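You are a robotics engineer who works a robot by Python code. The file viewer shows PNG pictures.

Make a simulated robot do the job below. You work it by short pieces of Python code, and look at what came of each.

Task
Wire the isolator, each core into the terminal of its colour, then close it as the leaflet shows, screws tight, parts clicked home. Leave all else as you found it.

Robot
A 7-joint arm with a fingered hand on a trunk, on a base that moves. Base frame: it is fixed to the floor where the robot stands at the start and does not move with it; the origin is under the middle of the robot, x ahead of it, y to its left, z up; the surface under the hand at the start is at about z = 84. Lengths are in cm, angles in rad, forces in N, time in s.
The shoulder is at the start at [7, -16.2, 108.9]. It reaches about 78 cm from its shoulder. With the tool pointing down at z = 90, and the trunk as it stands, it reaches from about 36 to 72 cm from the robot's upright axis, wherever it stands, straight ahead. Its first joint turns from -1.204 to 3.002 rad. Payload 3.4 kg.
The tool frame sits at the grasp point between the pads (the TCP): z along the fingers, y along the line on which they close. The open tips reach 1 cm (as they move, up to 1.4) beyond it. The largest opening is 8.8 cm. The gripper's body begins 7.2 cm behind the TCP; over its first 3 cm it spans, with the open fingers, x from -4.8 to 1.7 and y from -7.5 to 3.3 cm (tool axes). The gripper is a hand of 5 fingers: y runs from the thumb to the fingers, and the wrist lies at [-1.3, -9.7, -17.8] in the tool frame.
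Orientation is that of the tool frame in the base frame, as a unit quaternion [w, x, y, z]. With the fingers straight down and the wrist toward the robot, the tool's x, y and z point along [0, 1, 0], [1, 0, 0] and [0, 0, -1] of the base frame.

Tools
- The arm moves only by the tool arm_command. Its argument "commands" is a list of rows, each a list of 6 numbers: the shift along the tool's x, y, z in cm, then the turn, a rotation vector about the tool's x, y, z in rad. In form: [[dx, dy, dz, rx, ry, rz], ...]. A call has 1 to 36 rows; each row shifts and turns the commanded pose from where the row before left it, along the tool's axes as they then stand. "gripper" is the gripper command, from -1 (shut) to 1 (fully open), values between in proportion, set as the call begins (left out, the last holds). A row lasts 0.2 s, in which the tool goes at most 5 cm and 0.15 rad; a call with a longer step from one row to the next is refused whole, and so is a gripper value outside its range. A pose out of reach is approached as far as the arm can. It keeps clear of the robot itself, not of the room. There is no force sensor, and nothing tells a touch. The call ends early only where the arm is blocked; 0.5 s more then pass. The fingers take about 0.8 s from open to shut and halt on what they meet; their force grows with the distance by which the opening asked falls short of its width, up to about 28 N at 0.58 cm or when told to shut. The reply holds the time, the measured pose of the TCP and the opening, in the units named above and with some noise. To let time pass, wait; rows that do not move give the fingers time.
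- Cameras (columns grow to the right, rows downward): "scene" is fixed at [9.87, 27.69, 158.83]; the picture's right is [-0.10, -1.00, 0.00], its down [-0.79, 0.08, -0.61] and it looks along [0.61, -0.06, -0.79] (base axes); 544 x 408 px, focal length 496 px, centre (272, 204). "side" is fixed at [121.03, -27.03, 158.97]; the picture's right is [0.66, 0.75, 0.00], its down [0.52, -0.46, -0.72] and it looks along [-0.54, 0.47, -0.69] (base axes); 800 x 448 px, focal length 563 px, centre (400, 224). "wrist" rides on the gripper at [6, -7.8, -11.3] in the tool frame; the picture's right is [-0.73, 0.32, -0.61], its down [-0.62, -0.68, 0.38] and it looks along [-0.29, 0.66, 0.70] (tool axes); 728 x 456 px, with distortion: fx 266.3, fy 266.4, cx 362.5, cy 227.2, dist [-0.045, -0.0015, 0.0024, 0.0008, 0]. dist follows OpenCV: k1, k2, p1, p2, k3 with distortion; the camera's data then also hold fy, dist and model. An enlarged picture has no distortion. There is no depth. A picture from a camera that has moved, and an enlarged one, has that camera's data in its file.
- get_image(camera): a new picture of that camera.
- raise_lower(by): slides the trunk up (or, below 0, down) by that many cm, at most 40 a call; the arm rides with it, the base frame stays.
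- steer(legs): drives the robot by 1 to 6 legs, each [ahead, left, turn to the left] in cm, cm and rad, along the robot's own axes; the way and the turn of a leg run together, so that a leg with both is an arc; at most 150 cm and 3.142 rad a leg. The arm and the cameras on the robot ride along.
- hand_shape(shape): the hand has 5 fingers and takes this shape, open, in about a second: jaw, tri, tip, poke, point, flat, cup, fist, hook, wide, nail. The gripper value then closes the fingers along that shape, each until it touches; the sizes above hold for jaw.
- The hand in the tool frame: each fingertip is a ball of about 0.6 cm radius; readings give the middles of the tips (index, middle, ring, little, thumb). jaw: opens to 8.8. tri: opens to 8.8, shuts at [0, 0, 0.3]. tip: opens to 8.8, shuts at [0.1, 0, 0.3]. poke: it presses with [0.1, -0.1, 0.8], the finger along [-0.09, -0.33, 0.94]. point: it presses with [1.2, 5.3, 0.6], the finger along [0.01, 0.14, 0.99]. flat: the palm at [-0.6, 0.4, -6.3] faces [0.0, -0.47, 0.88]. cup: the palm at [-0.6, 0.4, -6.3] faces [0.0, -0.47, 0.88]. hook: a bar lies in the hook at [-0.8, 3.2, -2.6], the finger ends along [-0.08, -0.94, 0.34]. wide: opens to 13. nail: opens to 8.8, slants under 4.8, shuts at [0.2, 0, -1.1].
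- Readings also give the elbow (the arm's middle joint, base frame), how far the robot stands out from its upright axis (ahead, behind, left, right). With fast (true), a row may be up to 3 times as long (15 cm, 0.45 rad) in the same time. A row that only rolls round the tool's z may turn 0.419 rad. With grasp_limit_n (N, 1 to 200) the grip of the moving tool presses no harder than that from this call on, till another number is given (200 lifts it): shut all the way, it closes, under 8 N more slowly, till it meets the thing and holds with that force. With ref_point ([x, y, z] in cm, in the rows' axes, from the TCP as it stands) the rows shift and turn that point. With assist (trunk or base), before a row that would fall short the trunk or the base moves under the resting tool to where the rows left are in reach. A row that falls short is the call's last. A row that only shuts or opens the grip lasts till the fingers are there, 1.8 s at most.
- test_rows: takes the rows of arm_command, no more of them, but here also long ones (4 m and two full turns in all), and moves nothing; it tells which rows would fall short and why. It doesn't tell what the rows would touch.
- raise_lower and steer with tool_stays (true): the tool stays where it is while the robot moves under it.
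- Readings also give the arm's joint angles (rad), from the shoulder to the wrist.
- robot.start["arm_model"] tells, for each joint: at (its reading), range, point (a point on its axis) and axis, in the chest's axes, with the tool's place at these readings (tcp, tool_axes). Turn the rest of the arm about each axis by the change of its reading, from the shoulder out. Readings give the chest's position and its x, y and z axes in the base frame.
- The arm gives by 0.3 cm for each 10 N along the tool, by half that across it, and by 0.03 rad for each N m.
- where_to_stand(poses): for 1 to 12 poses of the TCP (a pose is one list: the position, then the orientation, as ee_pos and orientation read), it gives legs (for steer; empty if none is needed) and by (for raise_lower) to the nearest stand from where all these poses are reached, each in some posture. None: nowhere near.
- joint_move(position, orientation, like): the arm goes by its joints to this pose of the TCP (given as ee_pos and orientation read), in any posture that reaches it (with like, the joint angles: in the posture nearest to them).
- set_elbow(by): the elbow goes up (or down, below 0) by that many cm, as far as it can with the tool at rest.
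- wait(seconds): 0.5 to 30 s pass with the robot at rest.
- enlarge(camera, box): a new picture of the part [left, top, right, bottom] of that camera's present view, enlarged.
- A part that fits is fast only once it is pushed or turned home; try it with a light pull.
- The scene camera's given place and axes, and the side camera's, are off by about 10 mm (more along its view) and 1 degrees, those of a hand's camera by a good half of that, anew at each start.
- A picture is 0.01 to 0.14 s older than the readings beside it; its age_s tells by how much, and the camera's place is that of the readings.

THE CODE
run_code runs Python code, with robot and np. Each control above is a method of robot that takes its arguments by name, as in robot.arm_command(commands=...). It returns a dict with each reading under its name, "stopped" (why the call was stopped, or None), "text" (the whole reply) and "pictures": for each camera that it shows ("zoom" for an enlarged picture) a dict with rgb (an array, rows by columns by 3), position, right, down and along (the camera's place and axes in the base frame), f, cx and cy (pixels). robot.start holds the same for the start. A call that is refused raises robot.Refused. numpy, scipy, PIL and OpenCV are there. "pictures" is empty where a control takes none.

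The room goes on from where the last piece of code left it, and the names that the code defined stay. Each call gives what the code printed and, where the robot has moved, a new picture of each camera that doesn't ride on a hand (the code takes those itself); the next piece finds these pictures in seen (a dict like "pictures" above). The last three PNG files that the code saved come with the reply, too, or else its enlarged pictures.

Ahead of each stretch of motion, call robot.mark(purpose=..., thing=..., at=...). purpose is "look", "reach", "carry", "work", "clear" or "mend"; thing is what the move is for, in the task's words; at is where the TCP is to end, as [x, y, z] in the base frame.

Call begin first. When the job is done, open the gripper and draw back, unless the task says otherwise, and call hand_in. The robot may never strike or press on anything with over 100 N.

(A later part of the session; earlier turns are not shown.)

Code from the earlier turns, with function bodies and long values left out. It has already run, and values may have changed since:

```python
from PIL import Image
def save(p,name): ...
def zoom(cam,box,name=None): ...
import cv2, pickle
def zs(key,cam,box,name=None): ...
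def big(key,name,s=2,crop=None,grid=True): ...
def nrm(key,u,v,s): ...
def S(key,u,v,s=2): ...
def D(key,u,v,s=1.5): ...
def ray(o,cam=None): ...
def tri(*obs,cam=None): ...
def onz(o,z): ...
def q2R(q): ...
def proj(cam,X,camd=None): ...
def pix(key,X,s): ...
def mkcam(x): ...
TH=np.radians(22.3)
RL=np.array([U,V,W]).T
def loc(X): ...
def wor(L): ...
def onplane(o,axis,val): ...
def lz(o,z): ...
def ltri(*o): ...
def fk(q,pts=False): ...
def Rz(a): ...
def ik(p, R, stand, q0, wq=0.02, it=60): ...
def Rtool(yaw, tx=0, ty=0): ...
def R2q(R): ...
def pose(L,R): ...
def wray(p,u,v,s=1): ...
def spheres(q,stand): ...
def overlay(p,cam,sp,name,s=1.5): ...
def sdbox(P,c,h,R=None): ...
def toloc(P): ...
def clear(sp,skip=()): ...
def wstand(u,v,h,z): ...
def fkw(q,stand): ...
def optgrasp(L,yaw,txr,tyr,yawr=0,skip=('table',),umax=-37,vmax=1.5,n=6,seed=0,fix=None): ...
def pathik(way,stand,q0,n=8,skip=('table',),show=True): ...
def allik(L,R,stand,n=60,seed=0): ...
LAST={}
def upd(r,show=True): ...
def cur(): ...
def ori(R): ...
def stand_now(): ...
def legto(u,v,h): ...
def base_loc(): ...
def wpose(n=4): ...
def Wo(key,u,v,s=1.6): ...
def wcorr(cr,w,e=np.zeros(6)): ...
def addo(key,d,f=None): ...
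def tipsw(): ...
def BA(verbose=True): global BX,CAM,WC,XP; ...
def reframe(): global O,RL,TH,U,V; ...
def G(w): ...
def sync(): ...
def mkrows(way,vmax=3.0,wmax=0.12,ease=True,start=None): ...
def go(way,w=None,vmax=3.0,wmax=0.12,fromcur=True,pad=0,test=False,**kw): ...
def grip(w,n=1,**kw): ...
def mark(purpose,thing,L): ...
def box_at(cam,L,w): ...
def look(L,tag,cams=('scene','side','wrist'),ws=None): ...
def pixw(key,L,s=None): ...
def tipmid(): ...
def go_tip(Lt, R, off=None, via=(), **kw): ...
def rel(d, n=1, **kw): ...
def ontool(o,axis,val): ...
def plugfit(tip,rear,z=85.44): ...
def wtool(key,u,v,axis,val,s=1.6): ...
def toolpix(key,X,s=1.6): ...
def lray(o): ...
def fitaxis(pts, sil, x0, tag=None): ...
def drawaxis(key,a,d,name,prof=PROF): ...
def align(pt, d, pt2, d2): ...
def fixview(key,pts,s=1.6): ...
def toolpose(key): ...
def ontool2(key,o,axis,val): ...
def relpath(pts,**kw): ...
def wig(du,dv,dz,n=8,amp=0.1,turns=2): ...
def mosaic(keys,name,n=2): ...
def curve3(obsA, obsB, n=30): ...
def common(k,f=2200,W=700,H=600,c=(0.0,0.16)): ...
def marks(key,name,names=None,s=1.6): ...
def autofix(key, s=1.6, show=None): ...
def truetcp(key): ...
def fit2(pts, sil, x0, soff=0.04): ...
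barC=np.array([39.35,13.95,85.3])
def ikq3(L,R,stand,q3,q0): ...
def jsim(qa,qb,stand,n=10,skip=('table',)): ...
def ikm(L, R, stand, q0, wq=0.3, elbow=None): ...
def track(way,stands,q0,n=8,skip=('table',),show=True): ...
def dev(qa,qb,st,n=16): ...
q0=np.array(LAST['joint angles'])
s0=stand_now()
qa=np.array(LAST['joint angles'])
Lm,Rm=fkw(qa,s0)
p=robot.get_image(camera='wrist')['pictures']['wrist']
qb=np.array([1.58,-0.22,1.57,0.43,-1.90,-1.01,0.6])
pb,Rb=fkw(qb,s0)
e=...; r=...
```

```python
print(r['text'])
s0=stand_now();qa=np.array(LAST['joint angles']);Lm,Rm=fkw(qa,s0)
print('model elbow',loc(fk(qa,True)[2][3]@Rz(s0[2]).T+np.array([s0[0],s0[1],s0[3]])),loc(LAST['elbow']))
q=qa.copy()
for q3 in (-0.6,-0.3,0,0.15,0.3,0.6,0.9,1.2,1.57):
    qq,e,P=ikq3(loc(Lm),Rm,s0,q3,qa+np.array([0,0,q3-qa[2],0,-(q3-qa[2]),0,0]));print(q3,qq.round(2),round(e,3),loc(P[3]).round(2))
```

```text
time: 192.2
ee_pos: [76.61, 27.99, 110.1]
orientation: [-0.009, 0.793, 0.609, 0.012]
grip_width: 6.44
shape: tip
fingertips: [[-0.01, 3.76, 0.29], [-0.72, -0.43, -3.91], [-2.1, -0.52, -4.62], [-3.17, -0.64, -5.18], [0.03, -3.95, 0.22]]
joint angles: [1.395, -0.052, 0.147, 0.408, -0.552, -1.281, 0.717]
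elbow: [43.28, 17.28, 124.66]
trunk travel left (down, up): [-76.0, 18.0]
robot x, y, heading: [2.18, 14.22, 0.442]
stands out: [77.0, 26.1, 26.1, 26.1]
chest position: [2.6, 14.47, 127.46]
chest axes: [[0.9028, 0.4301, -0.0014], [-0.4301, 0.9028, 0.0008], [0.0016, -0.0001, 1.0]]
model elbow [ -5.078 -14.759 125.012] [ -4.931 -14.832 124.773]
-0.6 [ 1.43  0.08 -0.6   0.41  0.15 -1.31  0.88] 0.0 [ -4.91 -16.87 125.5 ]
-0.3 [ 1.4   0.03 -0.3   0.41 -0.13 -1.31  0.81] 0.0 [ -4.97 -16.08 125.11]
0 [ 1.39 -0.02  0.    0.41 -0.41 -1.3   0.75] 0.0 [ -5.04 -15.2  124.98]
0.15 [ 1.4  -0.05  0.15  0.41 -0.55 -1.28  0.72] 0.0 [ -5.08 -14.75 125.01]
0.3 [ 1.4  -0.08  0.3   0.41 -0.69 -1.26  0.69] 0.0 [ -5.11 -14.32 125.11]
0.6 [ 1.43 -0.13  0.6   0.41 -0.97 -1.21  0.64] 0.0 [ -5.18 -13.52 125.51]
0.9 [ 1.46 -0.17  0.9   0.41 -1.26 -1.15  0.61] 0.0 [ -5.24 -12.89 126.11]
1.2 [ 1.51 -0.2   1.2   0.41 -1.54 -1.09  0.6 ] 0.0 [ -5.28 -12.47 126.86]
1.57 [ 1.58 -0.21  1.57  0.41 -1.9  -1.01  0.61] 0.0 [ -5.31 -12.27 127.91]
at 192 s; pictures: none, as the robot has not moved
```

```python
try:
    r=upd(robot.set_elbow(by=2.9));print(r['text'])
except robot.Refused as e: print('refused',e)
```

```text
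t 193.8 stop None L [ 29.958 -17.532 110.233] ori [-37.2  -0.4   1.3] grip 6.44 q [ 1.5  -0.2   1.17  0.42 -1.52 -1.09  0.6 ] elb [ -6. -12. 127.]
time: 193.8
ee_pos: [76.6, 27.97, 110.12]
orientation: [-0.004, 0.793, 0.609, 0.011]
grip_width: 6.44
shape: tip
fingertips: [[-0.01, 3.76, 0.29], [-0.72, -0.43, -3.91], [-2.1, -0.52, -4.62], [-3.17, -0.64, -5.18], [0.03, -3.95, 0.22]]
joint angles: [1.496, -0.204, 1.171, 0.421, -1.518, -1.086, 0.599]
elbow: [41.66, 19.55, 126.87]
trunk travel left (down, up): [-76.0, 18.0]
robot x, y, heading: [2.18, 14.21, 0.442]
stands out: [76.9, 26.1, 26.1, 26.1]
chest position: [2.71, 14.54, 127.96]
chest axes: [[0.9028, 0.43, -0.0014], [-0.43, 0.9028, 0.0009], [0.0016, -0.0002, 1.0]]
at 194 s; pictures: scene, side
```

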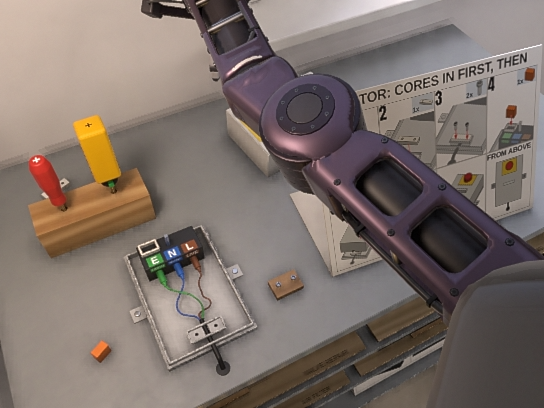

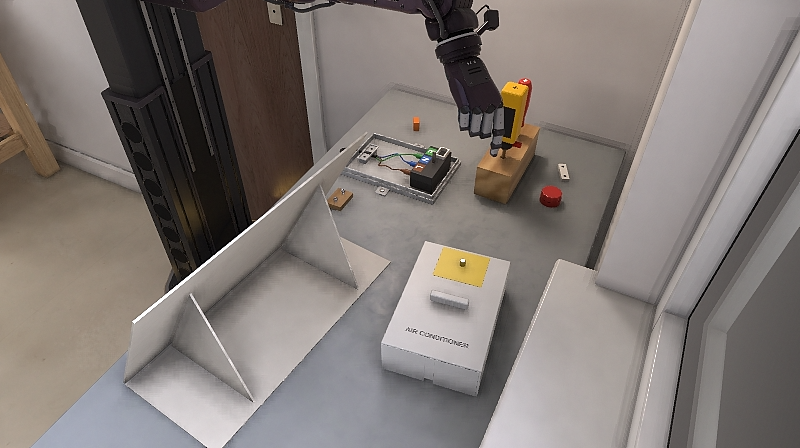

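```python
def endof(legs):
    x,y,th=LAST['robot x, y, heading']
    for a,l,t in legs:
        if abs(t)>1e-4: d=np.array([[np.sin(t),-(1-np.cos(t))],[1-np.cos(t),np.sin(t)]])/t@[a,l]
        else: d=np.array([a,l])
        d=Rz(th)[:2,:2]@d;x+=d[0];y+=d[1];th+=t
    return loc([x,y,0])[:2].round(1),round(np.degrees(th-TH),1)
def P7(L,R): return [float(x) for x in np.r_[wor(L),R2q(R)]]
for L,R in ((barC,Rtool(-67,0,4)),(barC,Rtool(-67,0,0))):
    r=robot.where_to_stand(poses=[P7(L,R)]);print(r['text'], endof(r['legs']) if r.get('legs') else None)
s0=stand_now();q0=np.array(LAST['joint angles']);L0,R0=loc(cur()[0]),cur()[1]
s1=wstand(-37.3,1.2,80,128)
q1=track([(L0,R0),(L0,R0)],[s0,s1],q0,n=16)
q2=track([(L0,R0),([39.35,13.95,110.3],Rtool(-67,0,4))],s1,q1,n=12)
for st in ((-37,1.5,80),(-37.3,1.2,80),(-37.6,1,80),(-37.6,1,86),(-37.6,1,74),(-38,0.5,82)):
    print(st);optgrasp(barC,-67,(-3,3),(-10,10),yawr=2,fix=list(st)+[None],n=4)
```

```text
legs: None
by: None None
legs: None
by: None None
   [ 30.  -17.5 110.2] q [ 1.35  1.11  1.66  1.53 -1.07 -1.15 -0.65] err 0.00 elbow [ 10.  11. 126.] {}
   [ 39.4  14.  110.3] q [ 1.43  0.82  1.35  0.61 -1.81 -1.36  1.21] err 0.00 elbow [  7.  19. 126.] {'wallL': 2.2}
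(-37, 1.5, 80)
 clr 1.4 q [ 0.79  0.86  0.94  0.44  2.18  1.33 -1.53] stand [-37.    1.5  80.  118. ] ori [-69.  -3.   9.] {'wood': 1.8, 'red': 1.4, 'wallL': 2.3}
 clr 1.2 q [ 1.27  1.13 -2.49  0.35  1.93 -1.16  1.98] stand [-37.    1.5  80.  117.6] ori [-69.  -3.   7.] {'wood': 2.0, 'red': 1.2, 'wallL': 2.1}
(-37.3, 1.2, 80)
 clr 2.4 q [ 1.26  0.79  1.31  0.68  1.49  1.33 -1.95] stand [-37.3   1.2  80.  106.1] ori [-65.  -2.   4.] {'wood': 2.4, 'red': 2.4, 'wallL': 2.4}
 clr 1.1 q [ 1.31  1.13 -2.49  0.35  1.9  -1.18  1.97] stand [-37.3   1.2  80.  116.4] ori [-69.  -3.   7.] {'wood': 1.9, 'red': 1.1, 'wallL': 2.1}
(-37.6, 1, 80)
 clr 2.2 q [ 1.16  0.8   1.27  0.63  1.61  1.33 -1.89] stand [-37.6   1.   80.  108.4] ori [-65.  -3.   5.] {'wood': 2.2, 'red': 2.2, 'wallL': 2.4}
 clr 1.1 q [ 1.36  1.14 -2.49  0.35  1.87 -1.2   1.96] stand [-37.6   1.   80.  115.2] ori [-69.  -3.   8.] {'wood': 1.9, 'red': 1.1, 'wallL': 2.1}
(-37.6, 1, 86)
 none
(-37.6, 1, 74)
 clr 2.3 q [ 1.57  0.66  1.57  0.62 -2.2  -1.24  1.28] stand [-37.6   1.   74.  102.3] ori [-65.  -3.   5.] {'wood': 2.3, 'red': 2.3, 'wallL': 2.3}
 clr 2.3 q [ 1.52  0.66  1.38  0.62  1.16  1.32 -1.91] stand [-37.6   1.   74.  100.8] ori [-65.  -3.   5.] {'wood': 2.3, 'red': 2.3, 'wallL': 2.3}
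(-38, 0.5, 82)
 clr 1.0 q [ 1.42  1.19 -2.49  0.35  1.83 -1.23  1.93] stand [-38.    0.5  82.  113. ] ori [-69.  -3.   8.] {'wood': 1.9, 'red': 1.0, 'wallL': 2.2}
at 194 s; pictures: scene, side
```

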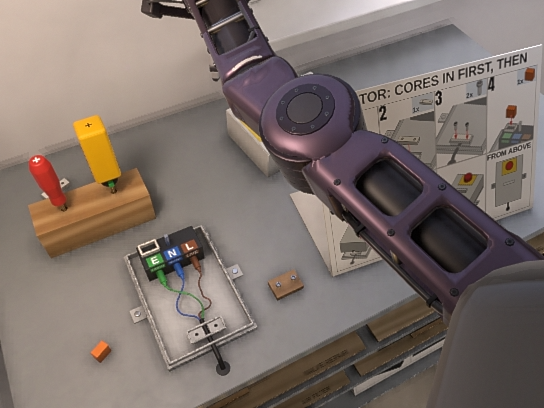

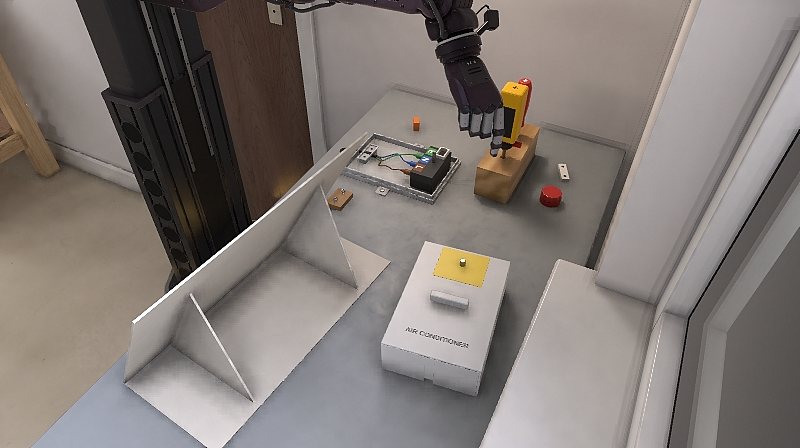

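```python
leg=legto(-37.4,1.1,77);print(leg,endof([leg]))
r=upd(robot.steer(legs=[leg],tool_stays=True));print(r['text']);print(base_loc())
```

```text
[7.769836213200472, -1.9967416052580669, 1.2895881121132398] (array([-37.4,   1.1]), np.float64(77.0))
t 204.6 stop None L [ 29.819 -17.766 110.183] ori [-37.5  -0.    1.6] grip 6.44 q [ 1.35  1.03  1.63  1.59 -1.05 -1.19 -0.66] elb [ 11.  11. 125.]
time: 204.6
ee_pos: [76.56, 27.7, 110.07]
orientation: [-0.008, 0.795, 0.607, 0.011]
grip_width: 6.44
shape: tip
fingertips: [[-0.01, 3.76, 0.29], [-0.72, -0.43, -3.91], [-2.1, -0.52, -4.62], [-3.17, -0.64, -5.18], [0.03, -3.95, 0.22]]
joint angles: [1.347, 1.033, 1.634, 1.592, -1.051, -1.19, -0.665]
elbow: [47.86, 46.98, 124.82]
trunk travel left (down, up): [-76.7, 17.3]
robot x, y, heading: [7.52, 19.94, 1.728]
stands out: [26.8, 26.1, 26.1, 74.2]
chest position: [7.84, 20.04, 128.01]
chest axes: [[-0.1601, 0.9871, 0.0005], [-0.9871, -0.1601, 0.0028], [0.0029, -0.0001, 1.0]]
(array([-37.031,   1.15 ]), np.float64(76.79441631949159))
at 205 s; pictures: scene, side
```

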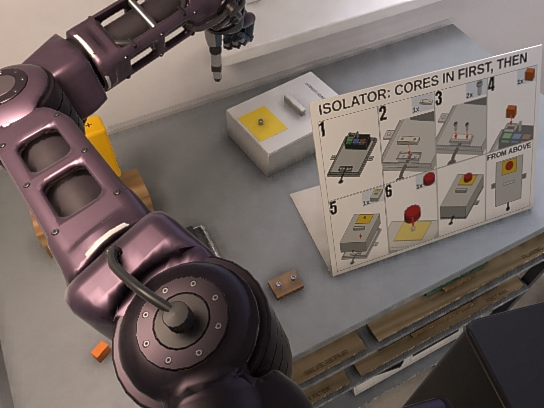

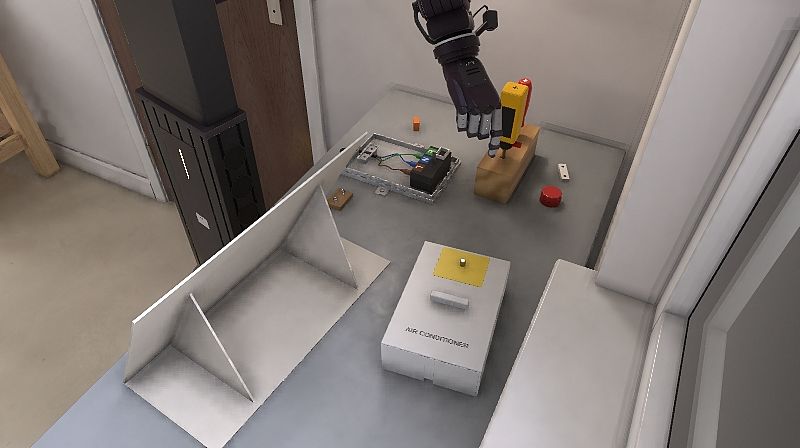

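```python
zs('cor1','side',box_at('side',[47,27,84.3],134));big('cor1','a.png',s=1.5)
zs('bar_d','side',box_at('side',barC,134));big('bar_d','b.png',s=1.5)
for L in ([49,29,84.32],[40,29,84.32],[49,20,84.32]): print(L,pixw('cor1',L))
print(pixw('bar_d',[40.05,12.6,85.2]),pixw('bar_d',[38.72,15.44,85.2]))
s1=stand_now();print(loc([s1[0],s1[1],0]),np.degrees(s1[2]-TH))
cl=loc([s1[0],s1[1],0])
b=optgrasp(barC,-67,(-3,3),(-10,10),yawr=2,fix=[cl[0],cl[1],np.degrees(s1[2]-TH),None],n=6)
q0=np.array(LAST['joint angles']);L0,R0=loc(cur()[0]),cur()[1]
q2=track([(L0,R0),([39.35,13.95,110.3],Rtool(-67,0,4))],s1,q0,n=12)
go([([39.35,13.95,110.3],Rtool(-67,0,4))],vmax=4,test=True)
```

```text
[49, 29, 84.32] [704. 317.]
[40, 29, 84.32] [345. 222.]
[49, 20, 84.32] [630. 517.]
[617. 383.] [593. 301.]
[-36.697   1.121   0.113] 77.00001728669518
 clr 1.0 q [ 1.29  1.05 -2.49  0.35  1.91 -1.16  2.01] stand [-36.7   1.1  77.  118.2] ori [-69.  -3.   8.] {'wood': 1.9, 'red': 1.0, 'wallL': 2.2}
   [ 39.4  14.  110.3] q [ 1.43  0.72  1.34  0.68 -1.82 -1.36  1.19] err 0.00 elbow [  7.  20. 126.] {'wallL': 2.2}
11 every row is in reach
fingertips at the last pose, as now bent (base frame): [[76.0, 58.0, 109.9], [72.3, 60.3, 114.1], [71.2, 59.4, 114.7], [70.4, 58.7, 115.2], [70.6, 63.4, 110.0]]
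at 205 s; pictures: scene, side, a.png, b.png
```

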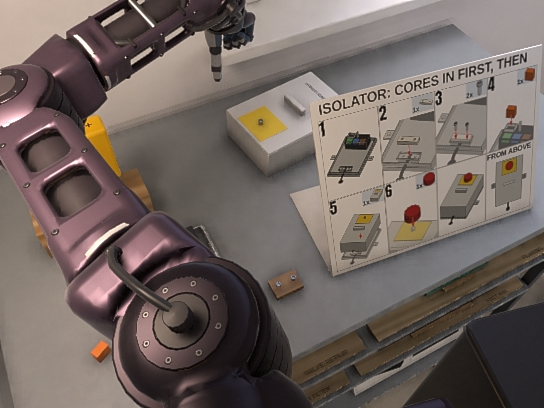

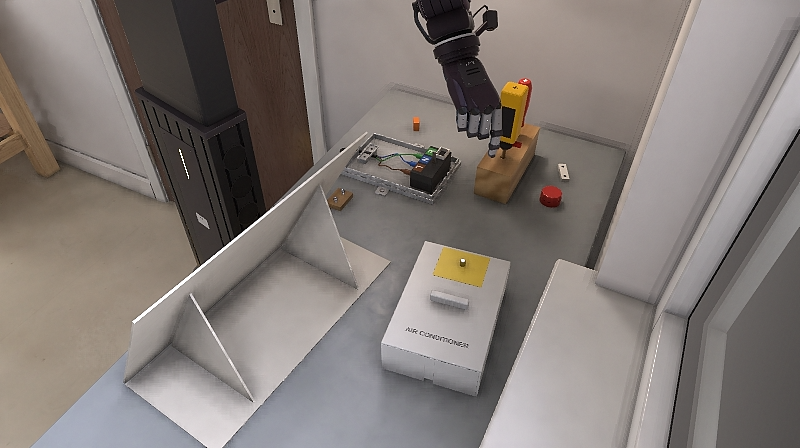

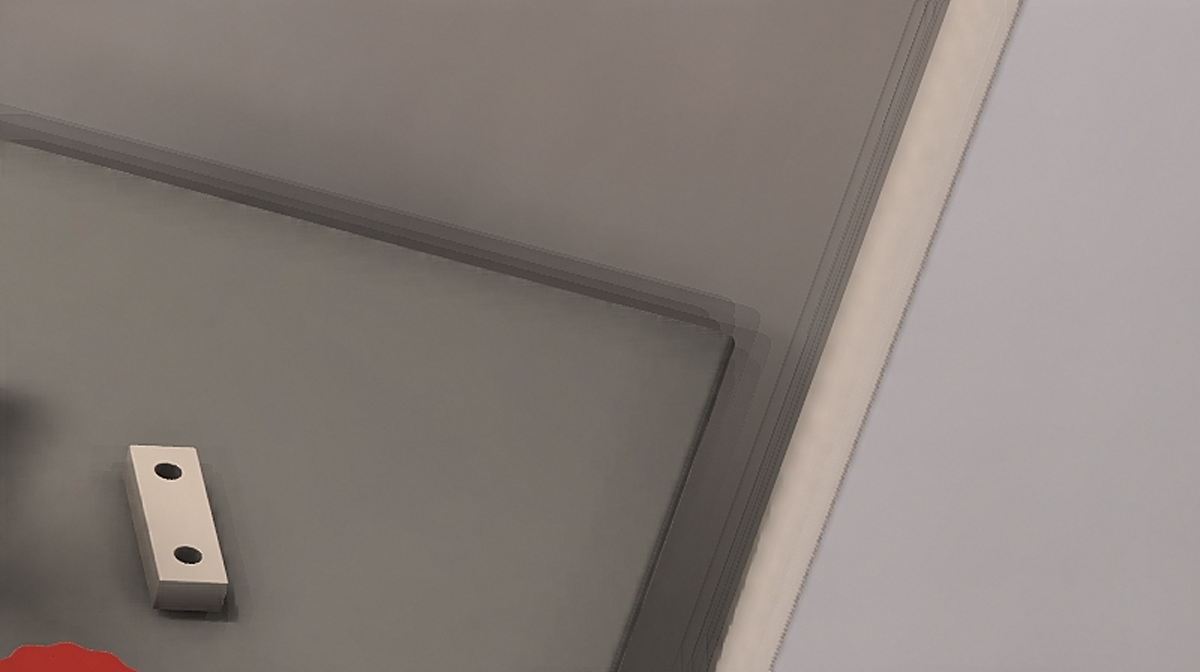

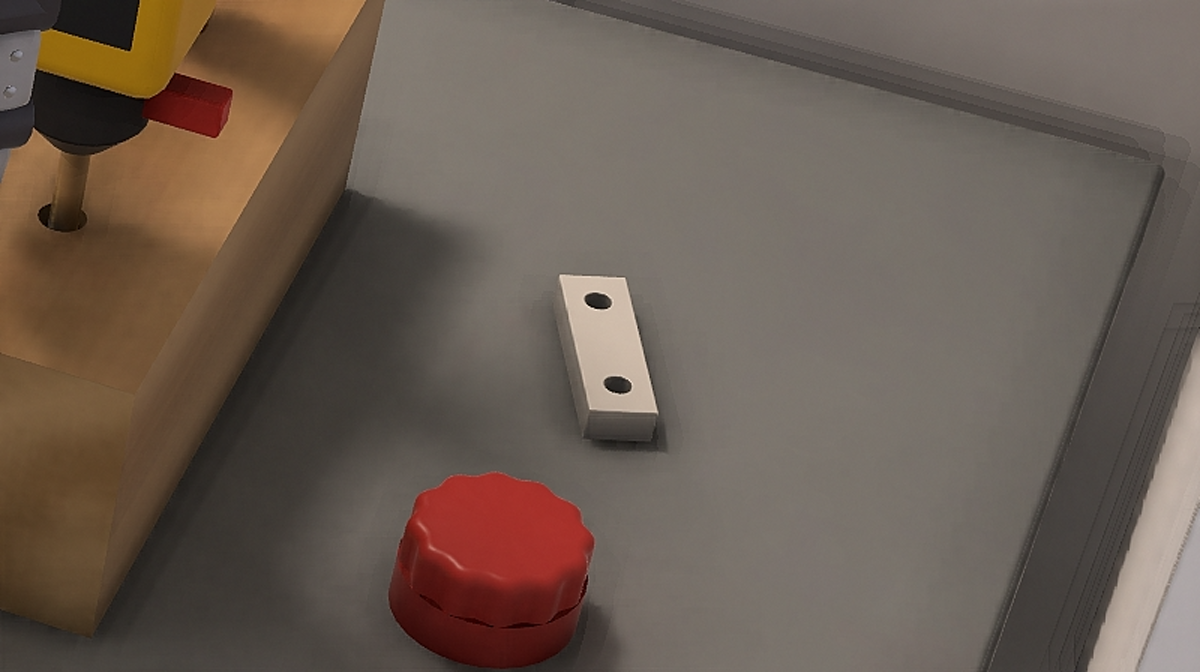

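```python
go([([39.35,13.8,110.3],Rtool(-66,-1,4))],vmax=3.5)
q=np.array(LAST['joint angles']);s1=stand_now();print(s1)
for dz in (5,10,15,20,23,25):
    st=s1[:3]+(s1[3]-dz,);c=clear(spheres(q,st),('table',));print(dz,{k:round(float(v.min()),1) for k,v in c.items() if v.min()<5})
p=robot.get_image(camera='wrist')['pictures']['wrist']
Image.fromarray(cv2.resize(np.asarray(p['rgb']).astype(np.uint8),None,fx=1.6,fy=1.6,interpolation=cv2.INTER_CUBIC)).save('a.png')
zs('bar_w1','wrist',box_at('wrist',barC,122));big('bar_w1','b.png',s=1.6)
print(pixw('bar_w1',[40.05,12.6,85.2]),pixw('bar_w1',[38.72,15.44,85.2]))
```

```text
t 207.4 stop None L [ 39.295  13.772 110.243] ori [-66.2  -1.5   3.8] grip 6.44 q [ 1.5   0.69  1.43  0.73 -1.97 -1.3   1.17] elb [  6.  21. 126.]
(7.7, 20.27, np.float64(1.7314897020869686), 127.32)
5 {'wallL': 2.6}
10 {'wallL': 2.6}
15 {'red': 3.3, 'wallL': 2.6}
20 {'wood': 4.3, 'red': 2.7, 'wallL': 2.6}
23 {'wood': 3.4, 'red': 2.5, 'wallL': 2.6}
25 {'wood': 2.5, 'red': 2.5, 'wallL': 2.6}
[663. 259.] [522. 486.]
at 207 s; pictures: scene, side, a.png, b.png
```

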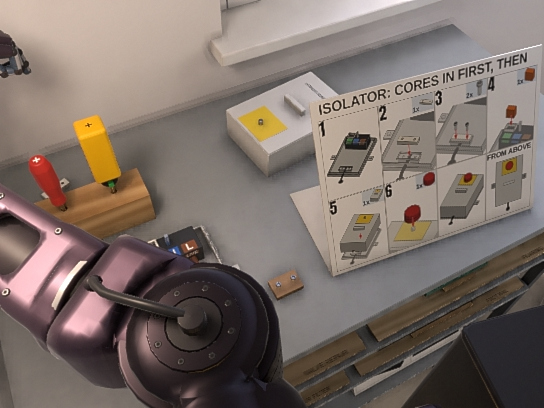

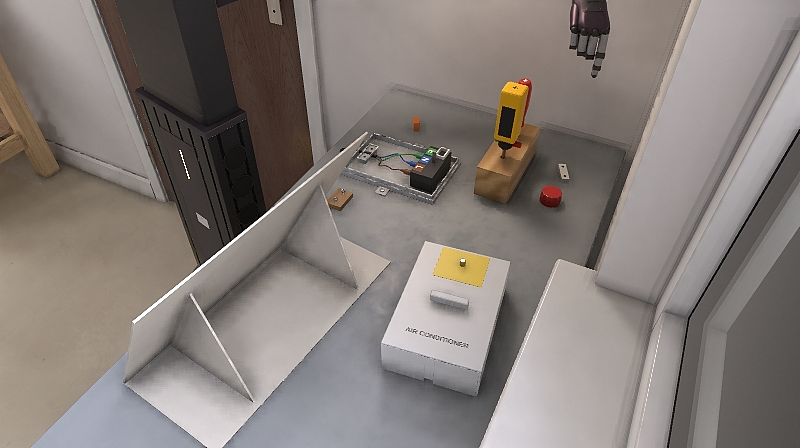

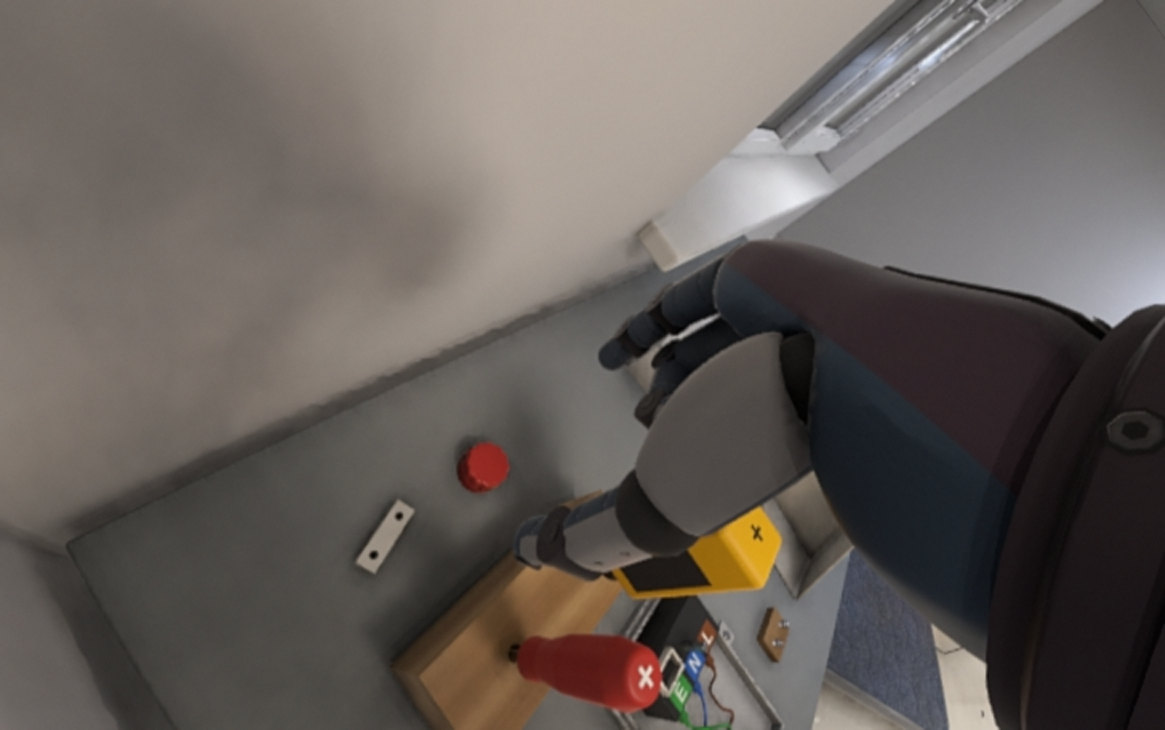

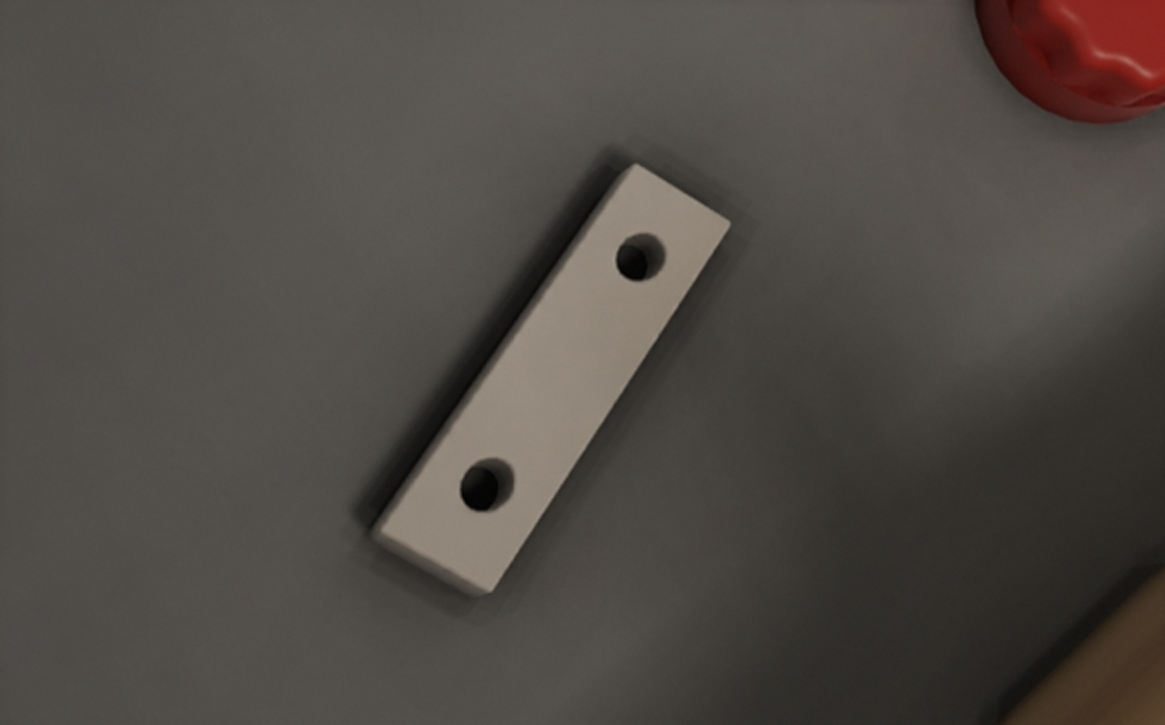

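```python
r=upd(robot.raise_lower(by=-16))
zs('bar_w2','wrist',box_at('wrist',barC,150));big('bar_w2','b.png',s=1.6)
zs('arm_d','side',box_at('side',[33,15,102],260));big('arm_d','a.png',s=1.5)
zs('arm_s','scene',box_at('scene',[30,18,104],200));big('arm_s','c.png',s=2)
print(pixw('bar_w2',[40.05,12.6,85.2]),pixw('bar_w2',[38.72,15.44,85.2]))
```

```text
t 210.0 stop None L [39.288 13.677 94.263] ori [-66.1  -1.4   3.9] grip 6.44 q [ 1.51  0.69  1.44  0.73 -1.99 -1.29  1.17] elb [  6.  21. 110.]
[649. 239.] [506. 511.]
at 210 s; pictures: scene, side, b.png, a.png, c.png
```

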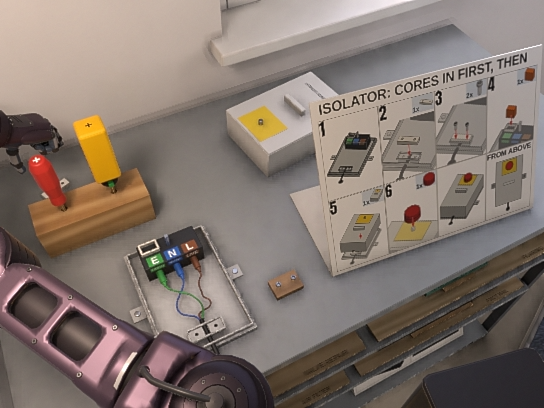

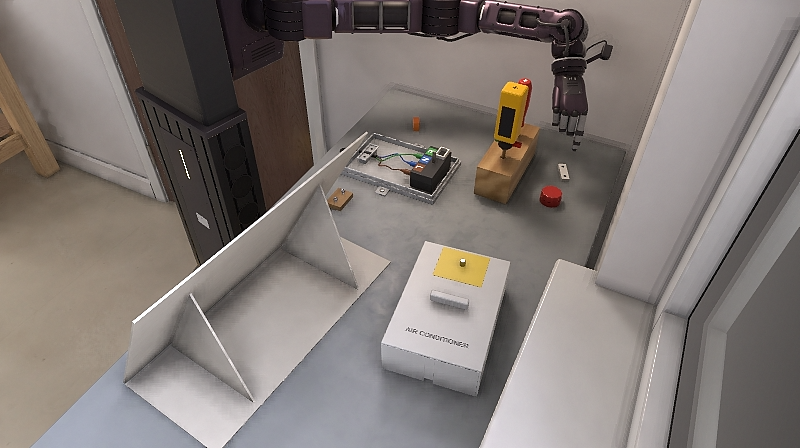

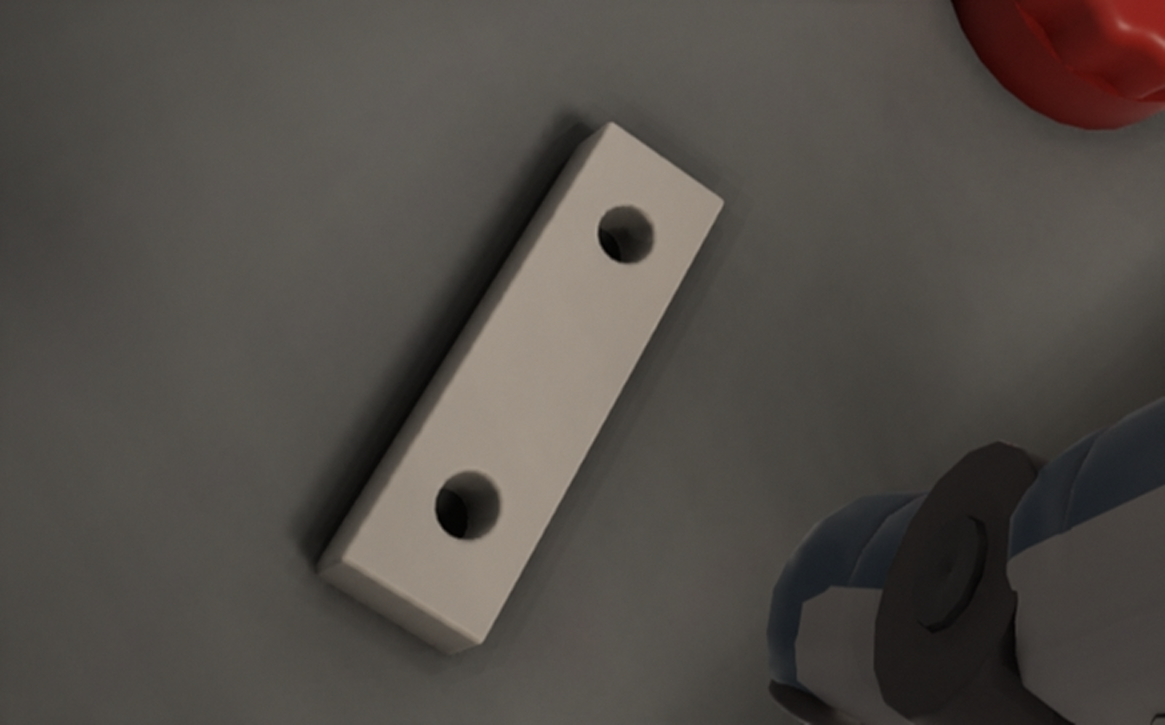

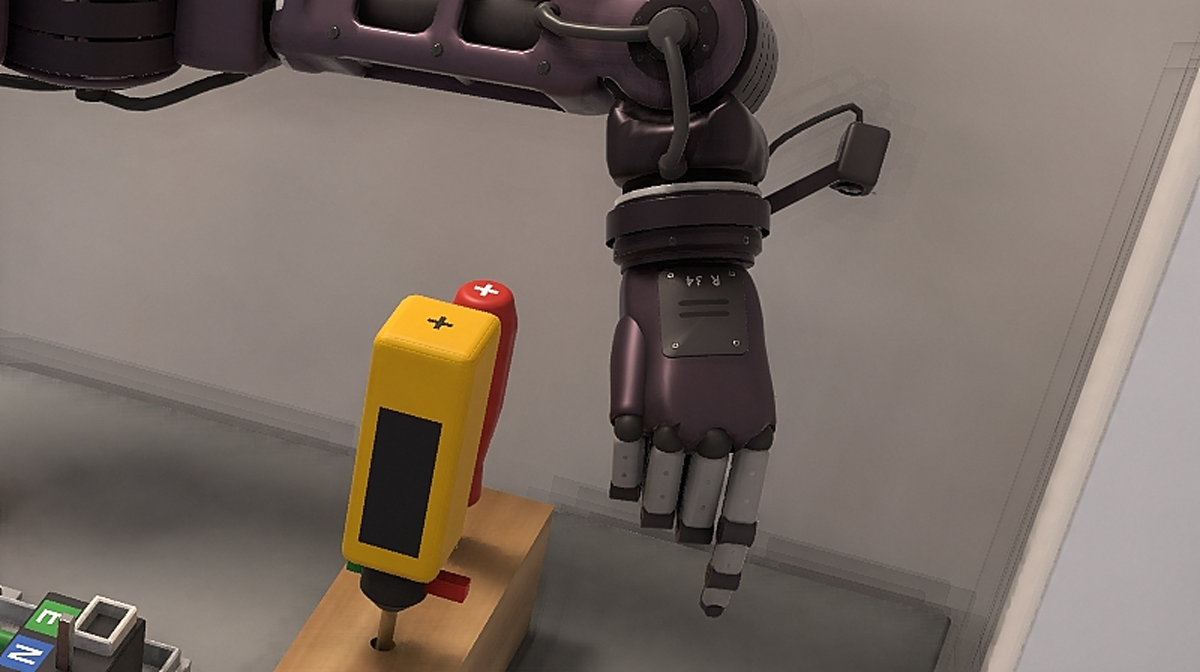

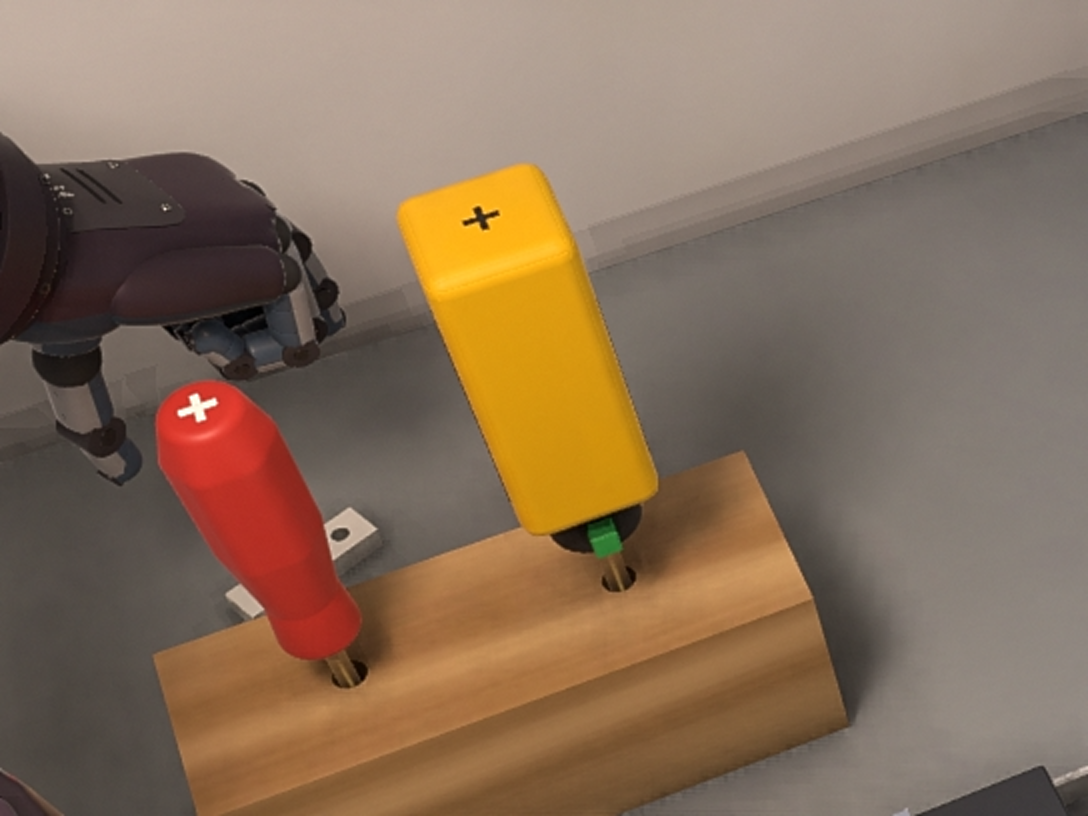

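```python
obs={'h1':((617,385),(641,257),(626,234)),'h2':((598,300),(487,484),(468,505)),
'c1':((657,413),(636,163),(612,122)),'c2':((590,410),(731,223),(724,202)),'c3':((560,275),(491,591),(483,643)),'c4':((626,277),(382,529),(343,560))}
B={}
for k,(d,w1,w2) in obs.items():
    a=ltri(D('bar_d',*d),Wo('bar_w2',*w2));b=ltri(D('bar_d',*d),Wo('bar_w1',*w1));c=ltri(Wo('bar_w1',*w1),Wo('bar_w2',*w2))
    print(k,a,b,c,lz(Wo('bar_w2',*w2),85.15).round(2));B[k]=a[0]
print(np.linalg.norm(B['h1']-B['h2']),np.linalg.norm(B['c1']-B['c4']),np.linalg.norm(B['c1']-B['c2']))
print('bottom', ltri(D('bar_d',652,441),Wo('bar_w2',577,146)))
```

```text
h1 (array([40.14 , 12.71 , 85.071]), np.float64(0.089)) (array([40.143, 12.756, 85.039]), np.float64(0.097)) (array([40.238, 12.844, 85.308]), np.float64(0.004)) [40.23 12.76 85.15]
h2 (array([38.892, 15.659, 85.092]), np.float64(0.088)) (array([38.899, 15.716, 85.055]), np.float64(0.101)) (array([39.016, 15.816, 85.482]), np.float64(0.004)) [38.99 15.69 85.15]
c1 (array([41.235, 12.114, 85.074]), np.float64(0.083)) (array([41.247, 12.156, 85.044]), np.float64(0.1)) (array([41.327, 12.235, 85.274]), np.float64(0.016)) [41.31 12.16 85.15]
c2 (array([39.81 , 11.514, 85.064]), np.float64(0.078)) (array([39.814, 11.554, 85.037]), np.float64(0.087)) (array([39.901, 11.634, 85.256]), np.float64(0.006)) [39.89 11.57 85.15]
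c3 (array([37.797, 16.235, 85.065]), np.float64(0.068)) (array([37.803, 16.303, 85.021]), np.float64(0.082)) (array([37.928, 16.411, 85.543]), np.float64(0.003)) [37.88 16.27 85.15]
c4 (array([39.226, 16.871, 85.081]), np.float64(0.062)) (array([39.244, 16.911, 85.055]), np.float64(0.084)) (array([39.328, 16.994, 85.456]), np.float64(0.015)) [39.29 16.9  85.15]
3.2022451907843177 5.162765656402676 1.5462855767785115
bottom (array([41.27 , 12.162, 84.218]), np.float64(0.065))
at 210 s; pictures: none, as the robot has not moved
```

```python
barC=np.array([39.6,14.22,85.25])
s1=stand_now();q0=np.array(LAST['joint angles']);L0,R0=loc(cur()[0]),cur()[1]
Rb=Rtool(-67,0,3.5)
ft=np.array(LAST['fingertips'])
print([(RL.T@Rb@t).round(2) for t in ft[[0,4]]])
q2=track([(L0,R0),(barC+[0,0,2.5],Rb),(barC,Rb)],s1,q0,n=6)
go([(barC+[0,0,2.5],Rb),(barC,Rb)],vmax=2,test=True)
```

```text
[array([ 1.48, -3.46, -0.29]), array([-1.5 ,  3.65, -0.22])]
   [39.6 14.2 87.8] q [ 1.36  0.77  1.54  0.52 -1.95 -1.28  1.34] err 0.00 elbow [  8.  18. 107.] {'wood': 3.8, 'red': 2.2, 'wallL': 2.5}
   [39.6 14.2 85.2] q [ 1.29  0.8   1.58  0.44 -1.94 -1.26  1.41] err 0.00 elbow [  8.  17. 106.] {'wood': 2.8, 'red': 1.5, 'wallL': 2.5}
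7 every row is in reach
fingertips at the last pose, as now bent (base frame): [[76.1, 58.4, 84.8], [72.5, 60.7, 88.9], [71.3, 59.8, 89.6], [70.5, 59.1, 90.1], [70.6, 63.8, 84.9]]
at 210 s; pictures: scene, side
```

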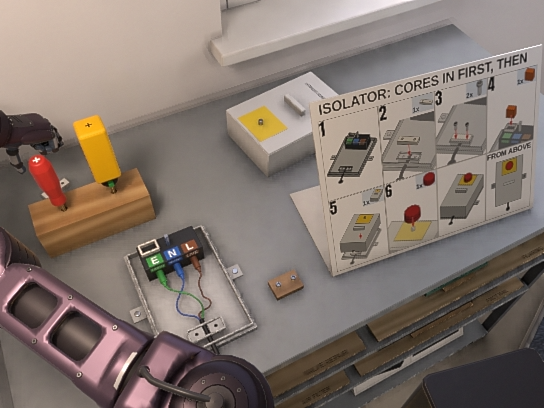

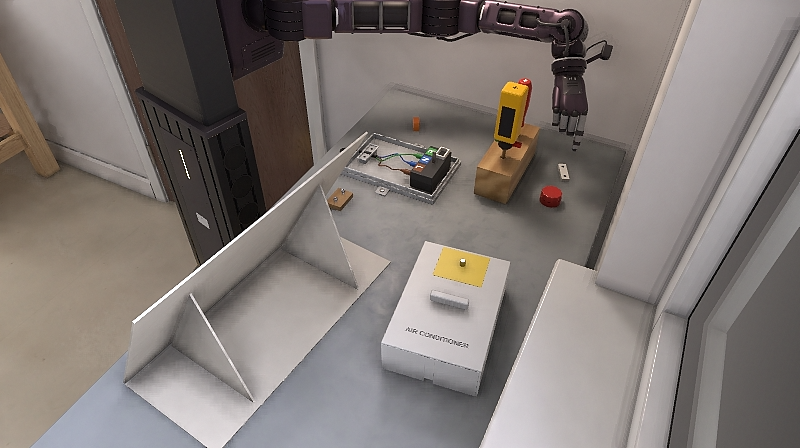

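```python
r=upd(robot.raise_lower(by=-6.5))
go([(barC+[0.03,-0.08,1.2],Rb)],vmax=0.8,pad=1)
def tipsL(): return np.array([loc(t) for t in tipsw()])
print(tipsL()[[0,4]])
zs('bar_w3','wrist',box_at('wrist',barC,170));big('bar_w3','a.png',s=1.6)
zs('bar_d3','side',box_at('side',barC+[0,0,1],134));big('bar_d3','b.png',s=1.5)
zs('arm_s','scene',box_at('scene',[30,18,100],200));big('arm_s','c.png',s=2)
print(pixw('bar_w3',[40.23,12.76,85.15]),pixw('bar_w3',[38.99,15.69,85.15]))
for t in tipsL()[[0,4]]: print(pixw('bar_w3',t),pixw('bar_d3',t))
```

```text
t 211.4 stop None L [39.359 13.745 87.803] ori [-66.1  -1.4   3.9] grip 6.44 q [ 1.52  0.69  1.45  0.73 -2.   -1.28  1.17] elb [  7.  21. 104.]
t 212.2 stop None L [39.515 14.233 86.253] ori [-67.1   0.3   3.6] grip 6.44 q [ 1.5   0.74  1.47  0.63 -1.99 -1.31  1.24] elb [  7.  20. 104.]
[[40.983 10.772 85.946]
 [38.02  17.89  86.052]]
[639. 225.] [508. 527.]
[765.  33.] [625. 450.]
[449. 809.] [580. 244.]
at 212 s; pictures: scene, side, a.png, b.png, c.png
```

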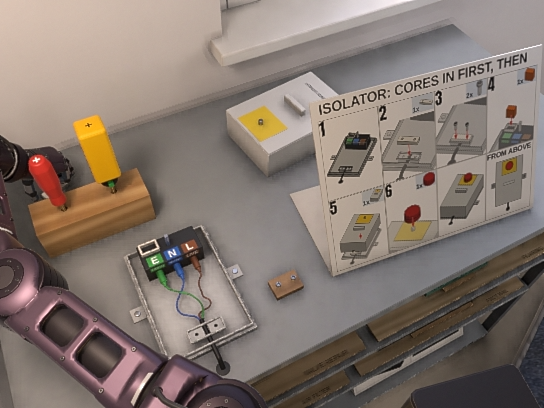

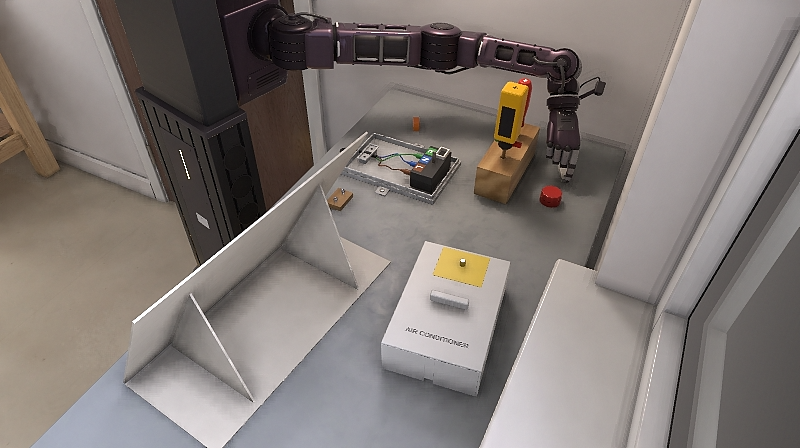

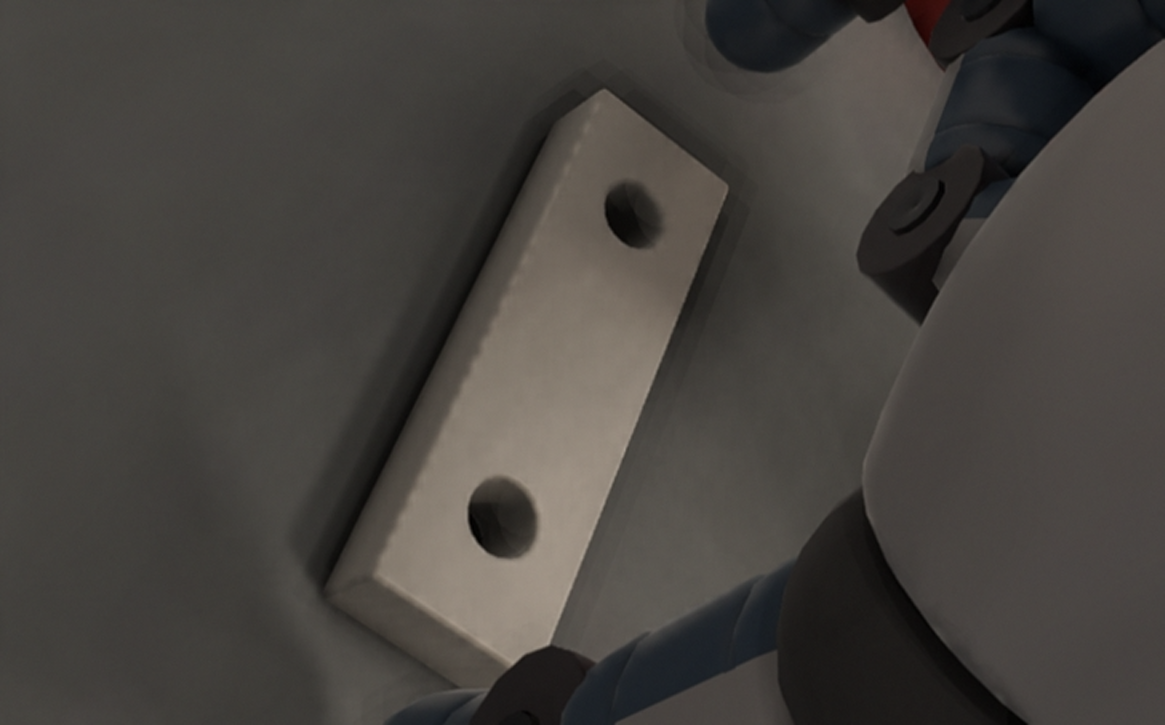

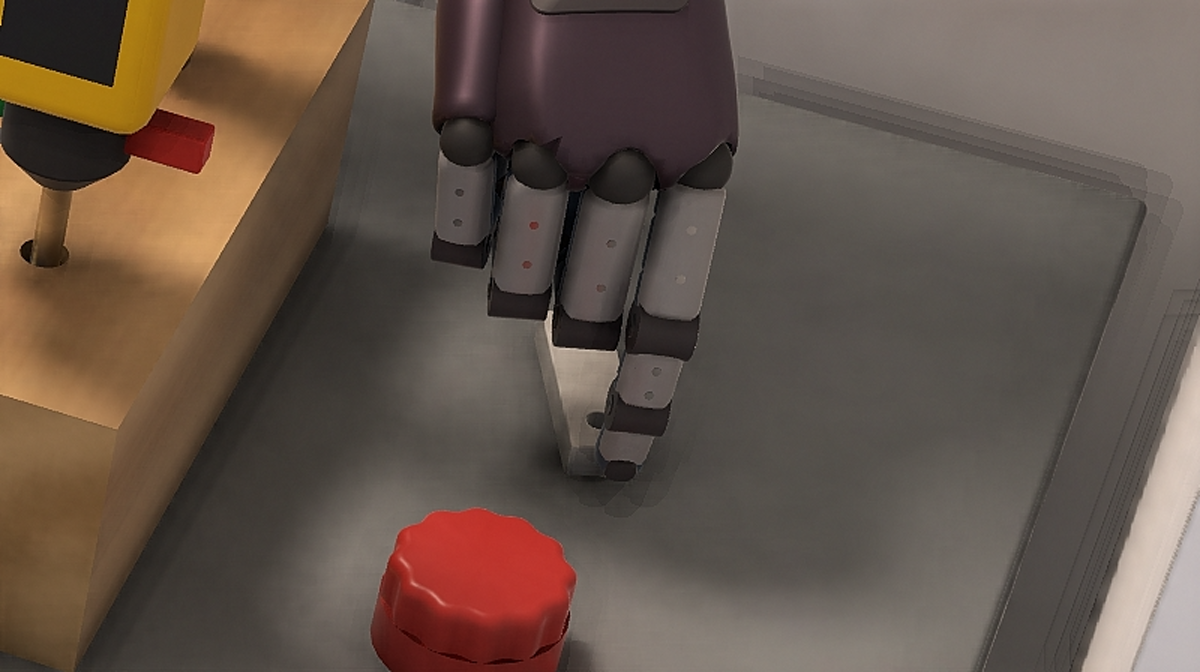

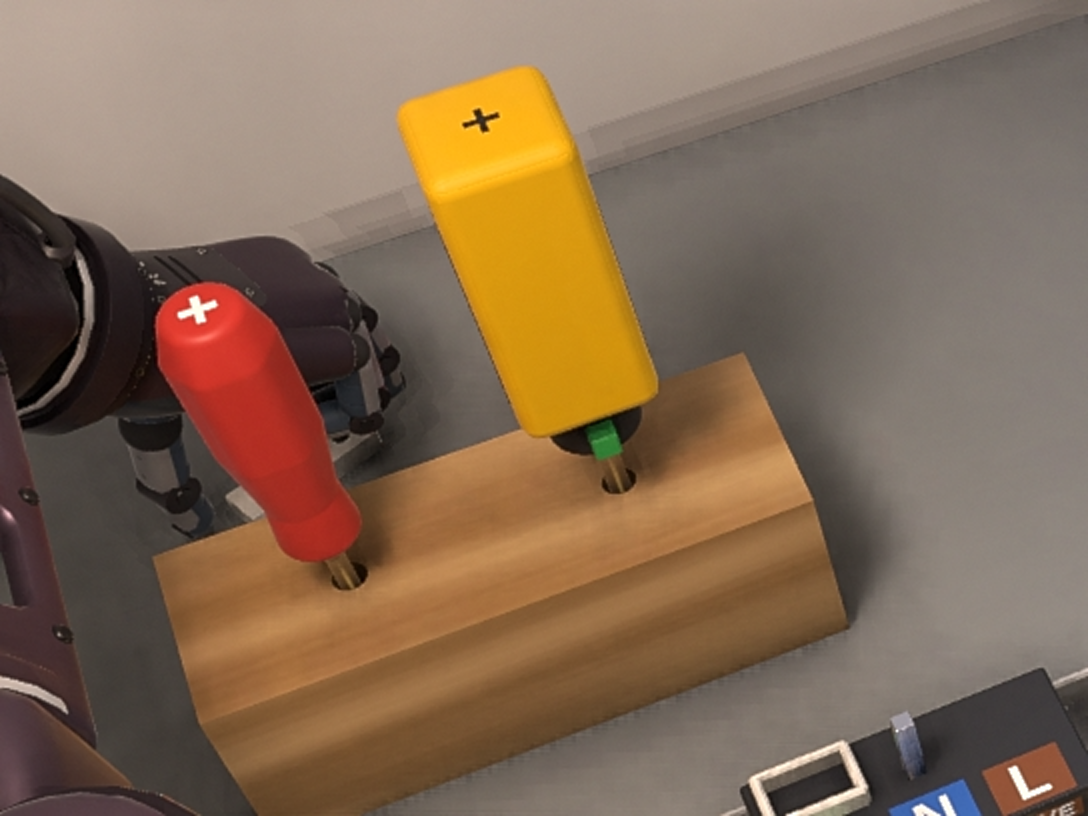

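```python
for z in (85.1,85.15):
    h1=lz(Wo('bar_w3',634,214),z);h2=lz(Wo('bar_w3',503,517),z);print(h1,h2,(h1+h2)/2,np.linalg.norm(h1-h2))
print(ltri(Wo('bar_w3',765,13),D('bar_d3',624,453)))
print(ltri(Wo('bar_w3',634,214),Wo('bar_w2',626,234)),ltri(Wo('bar_w3',503,517),Wo('bar_w2',468,505)))
print(ltri(Wo('bar_w3',634,214),D('bar_d',617,385)),ltri(Wo('bar_w3',503,517),D('bar_d',598,300)))
print(toolpose('bar_w3')[0],loc(toolpose('bar_w3')[0]))
```

```text
[40.327 12.69  85.1  ] [39.066 15.647 85.1  ] [39.697 14.168 85.1  ] 3.2139382130700485
[40.331 12.734 85.15 ] [39.075 15.678 85.15 ] [39.703 14.206 85.15 ] 3.200976783101951
(array([41.069, 10.622, 85.967]), np.float64(0.074))
(array([40.282, 12.757, 85.162]), np.float64(0.052)) (array([39.018, 15.636, 85.056]), np.float64(0.044))
(array([40.19 , 12.668, 85.093]), np.float64(0.136)) (array([38.934, 15.631, 85.095]), np.float64(0.129))
[73.588 60.989 86.211] [39.652 14.176 86.324]
at 212 s; pictures: none, as the robot has not moved
```

```python
relpath([[0.05,-0.05,-0.55],[0.05,-0.05,-1.08],[0.05,-0.05,-1.08]])
print(tipsL()[[0,4]])
grip(4.0,grasp_limit_n=5)
zs('bar_w4','wrist',box_at('wrist',barC,190));big('bar_w4','a.png',s=1.6)
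zs('bar_d4','side',box_at('side',barC+[0,0,1],134));big('bar_d4','b.png',s=1.5)
```

```text
t 213.0 stop None L [39.738 14.196 85.353] ori [-67.1   0.3   3.6] grip 6.44 q [ 1.47  0.75  1.48  0.61 -1.98 -1.31  1.26] elb [  7.  19. 103.]
[[41.206 10.736 85.046]
 [38.243 17.853 85.152]]
t 214.4 stop None L [39.727 14.222 85.363] ori [-67.1   0.4   3.6] grip 4.86 q [ 1.47  0.75  1.48  0.61 -1.98 -1.31  1.26] elb [  7.  19. 103.]
tips [[40.98, 11.4, 84.94], [38.57, 16.95, 85.15]] [0.03, 3.09, 0.41] [-0.02, -2.96, 0.23]
at 214 s; pictures: scene, side, a.png, b.png
```

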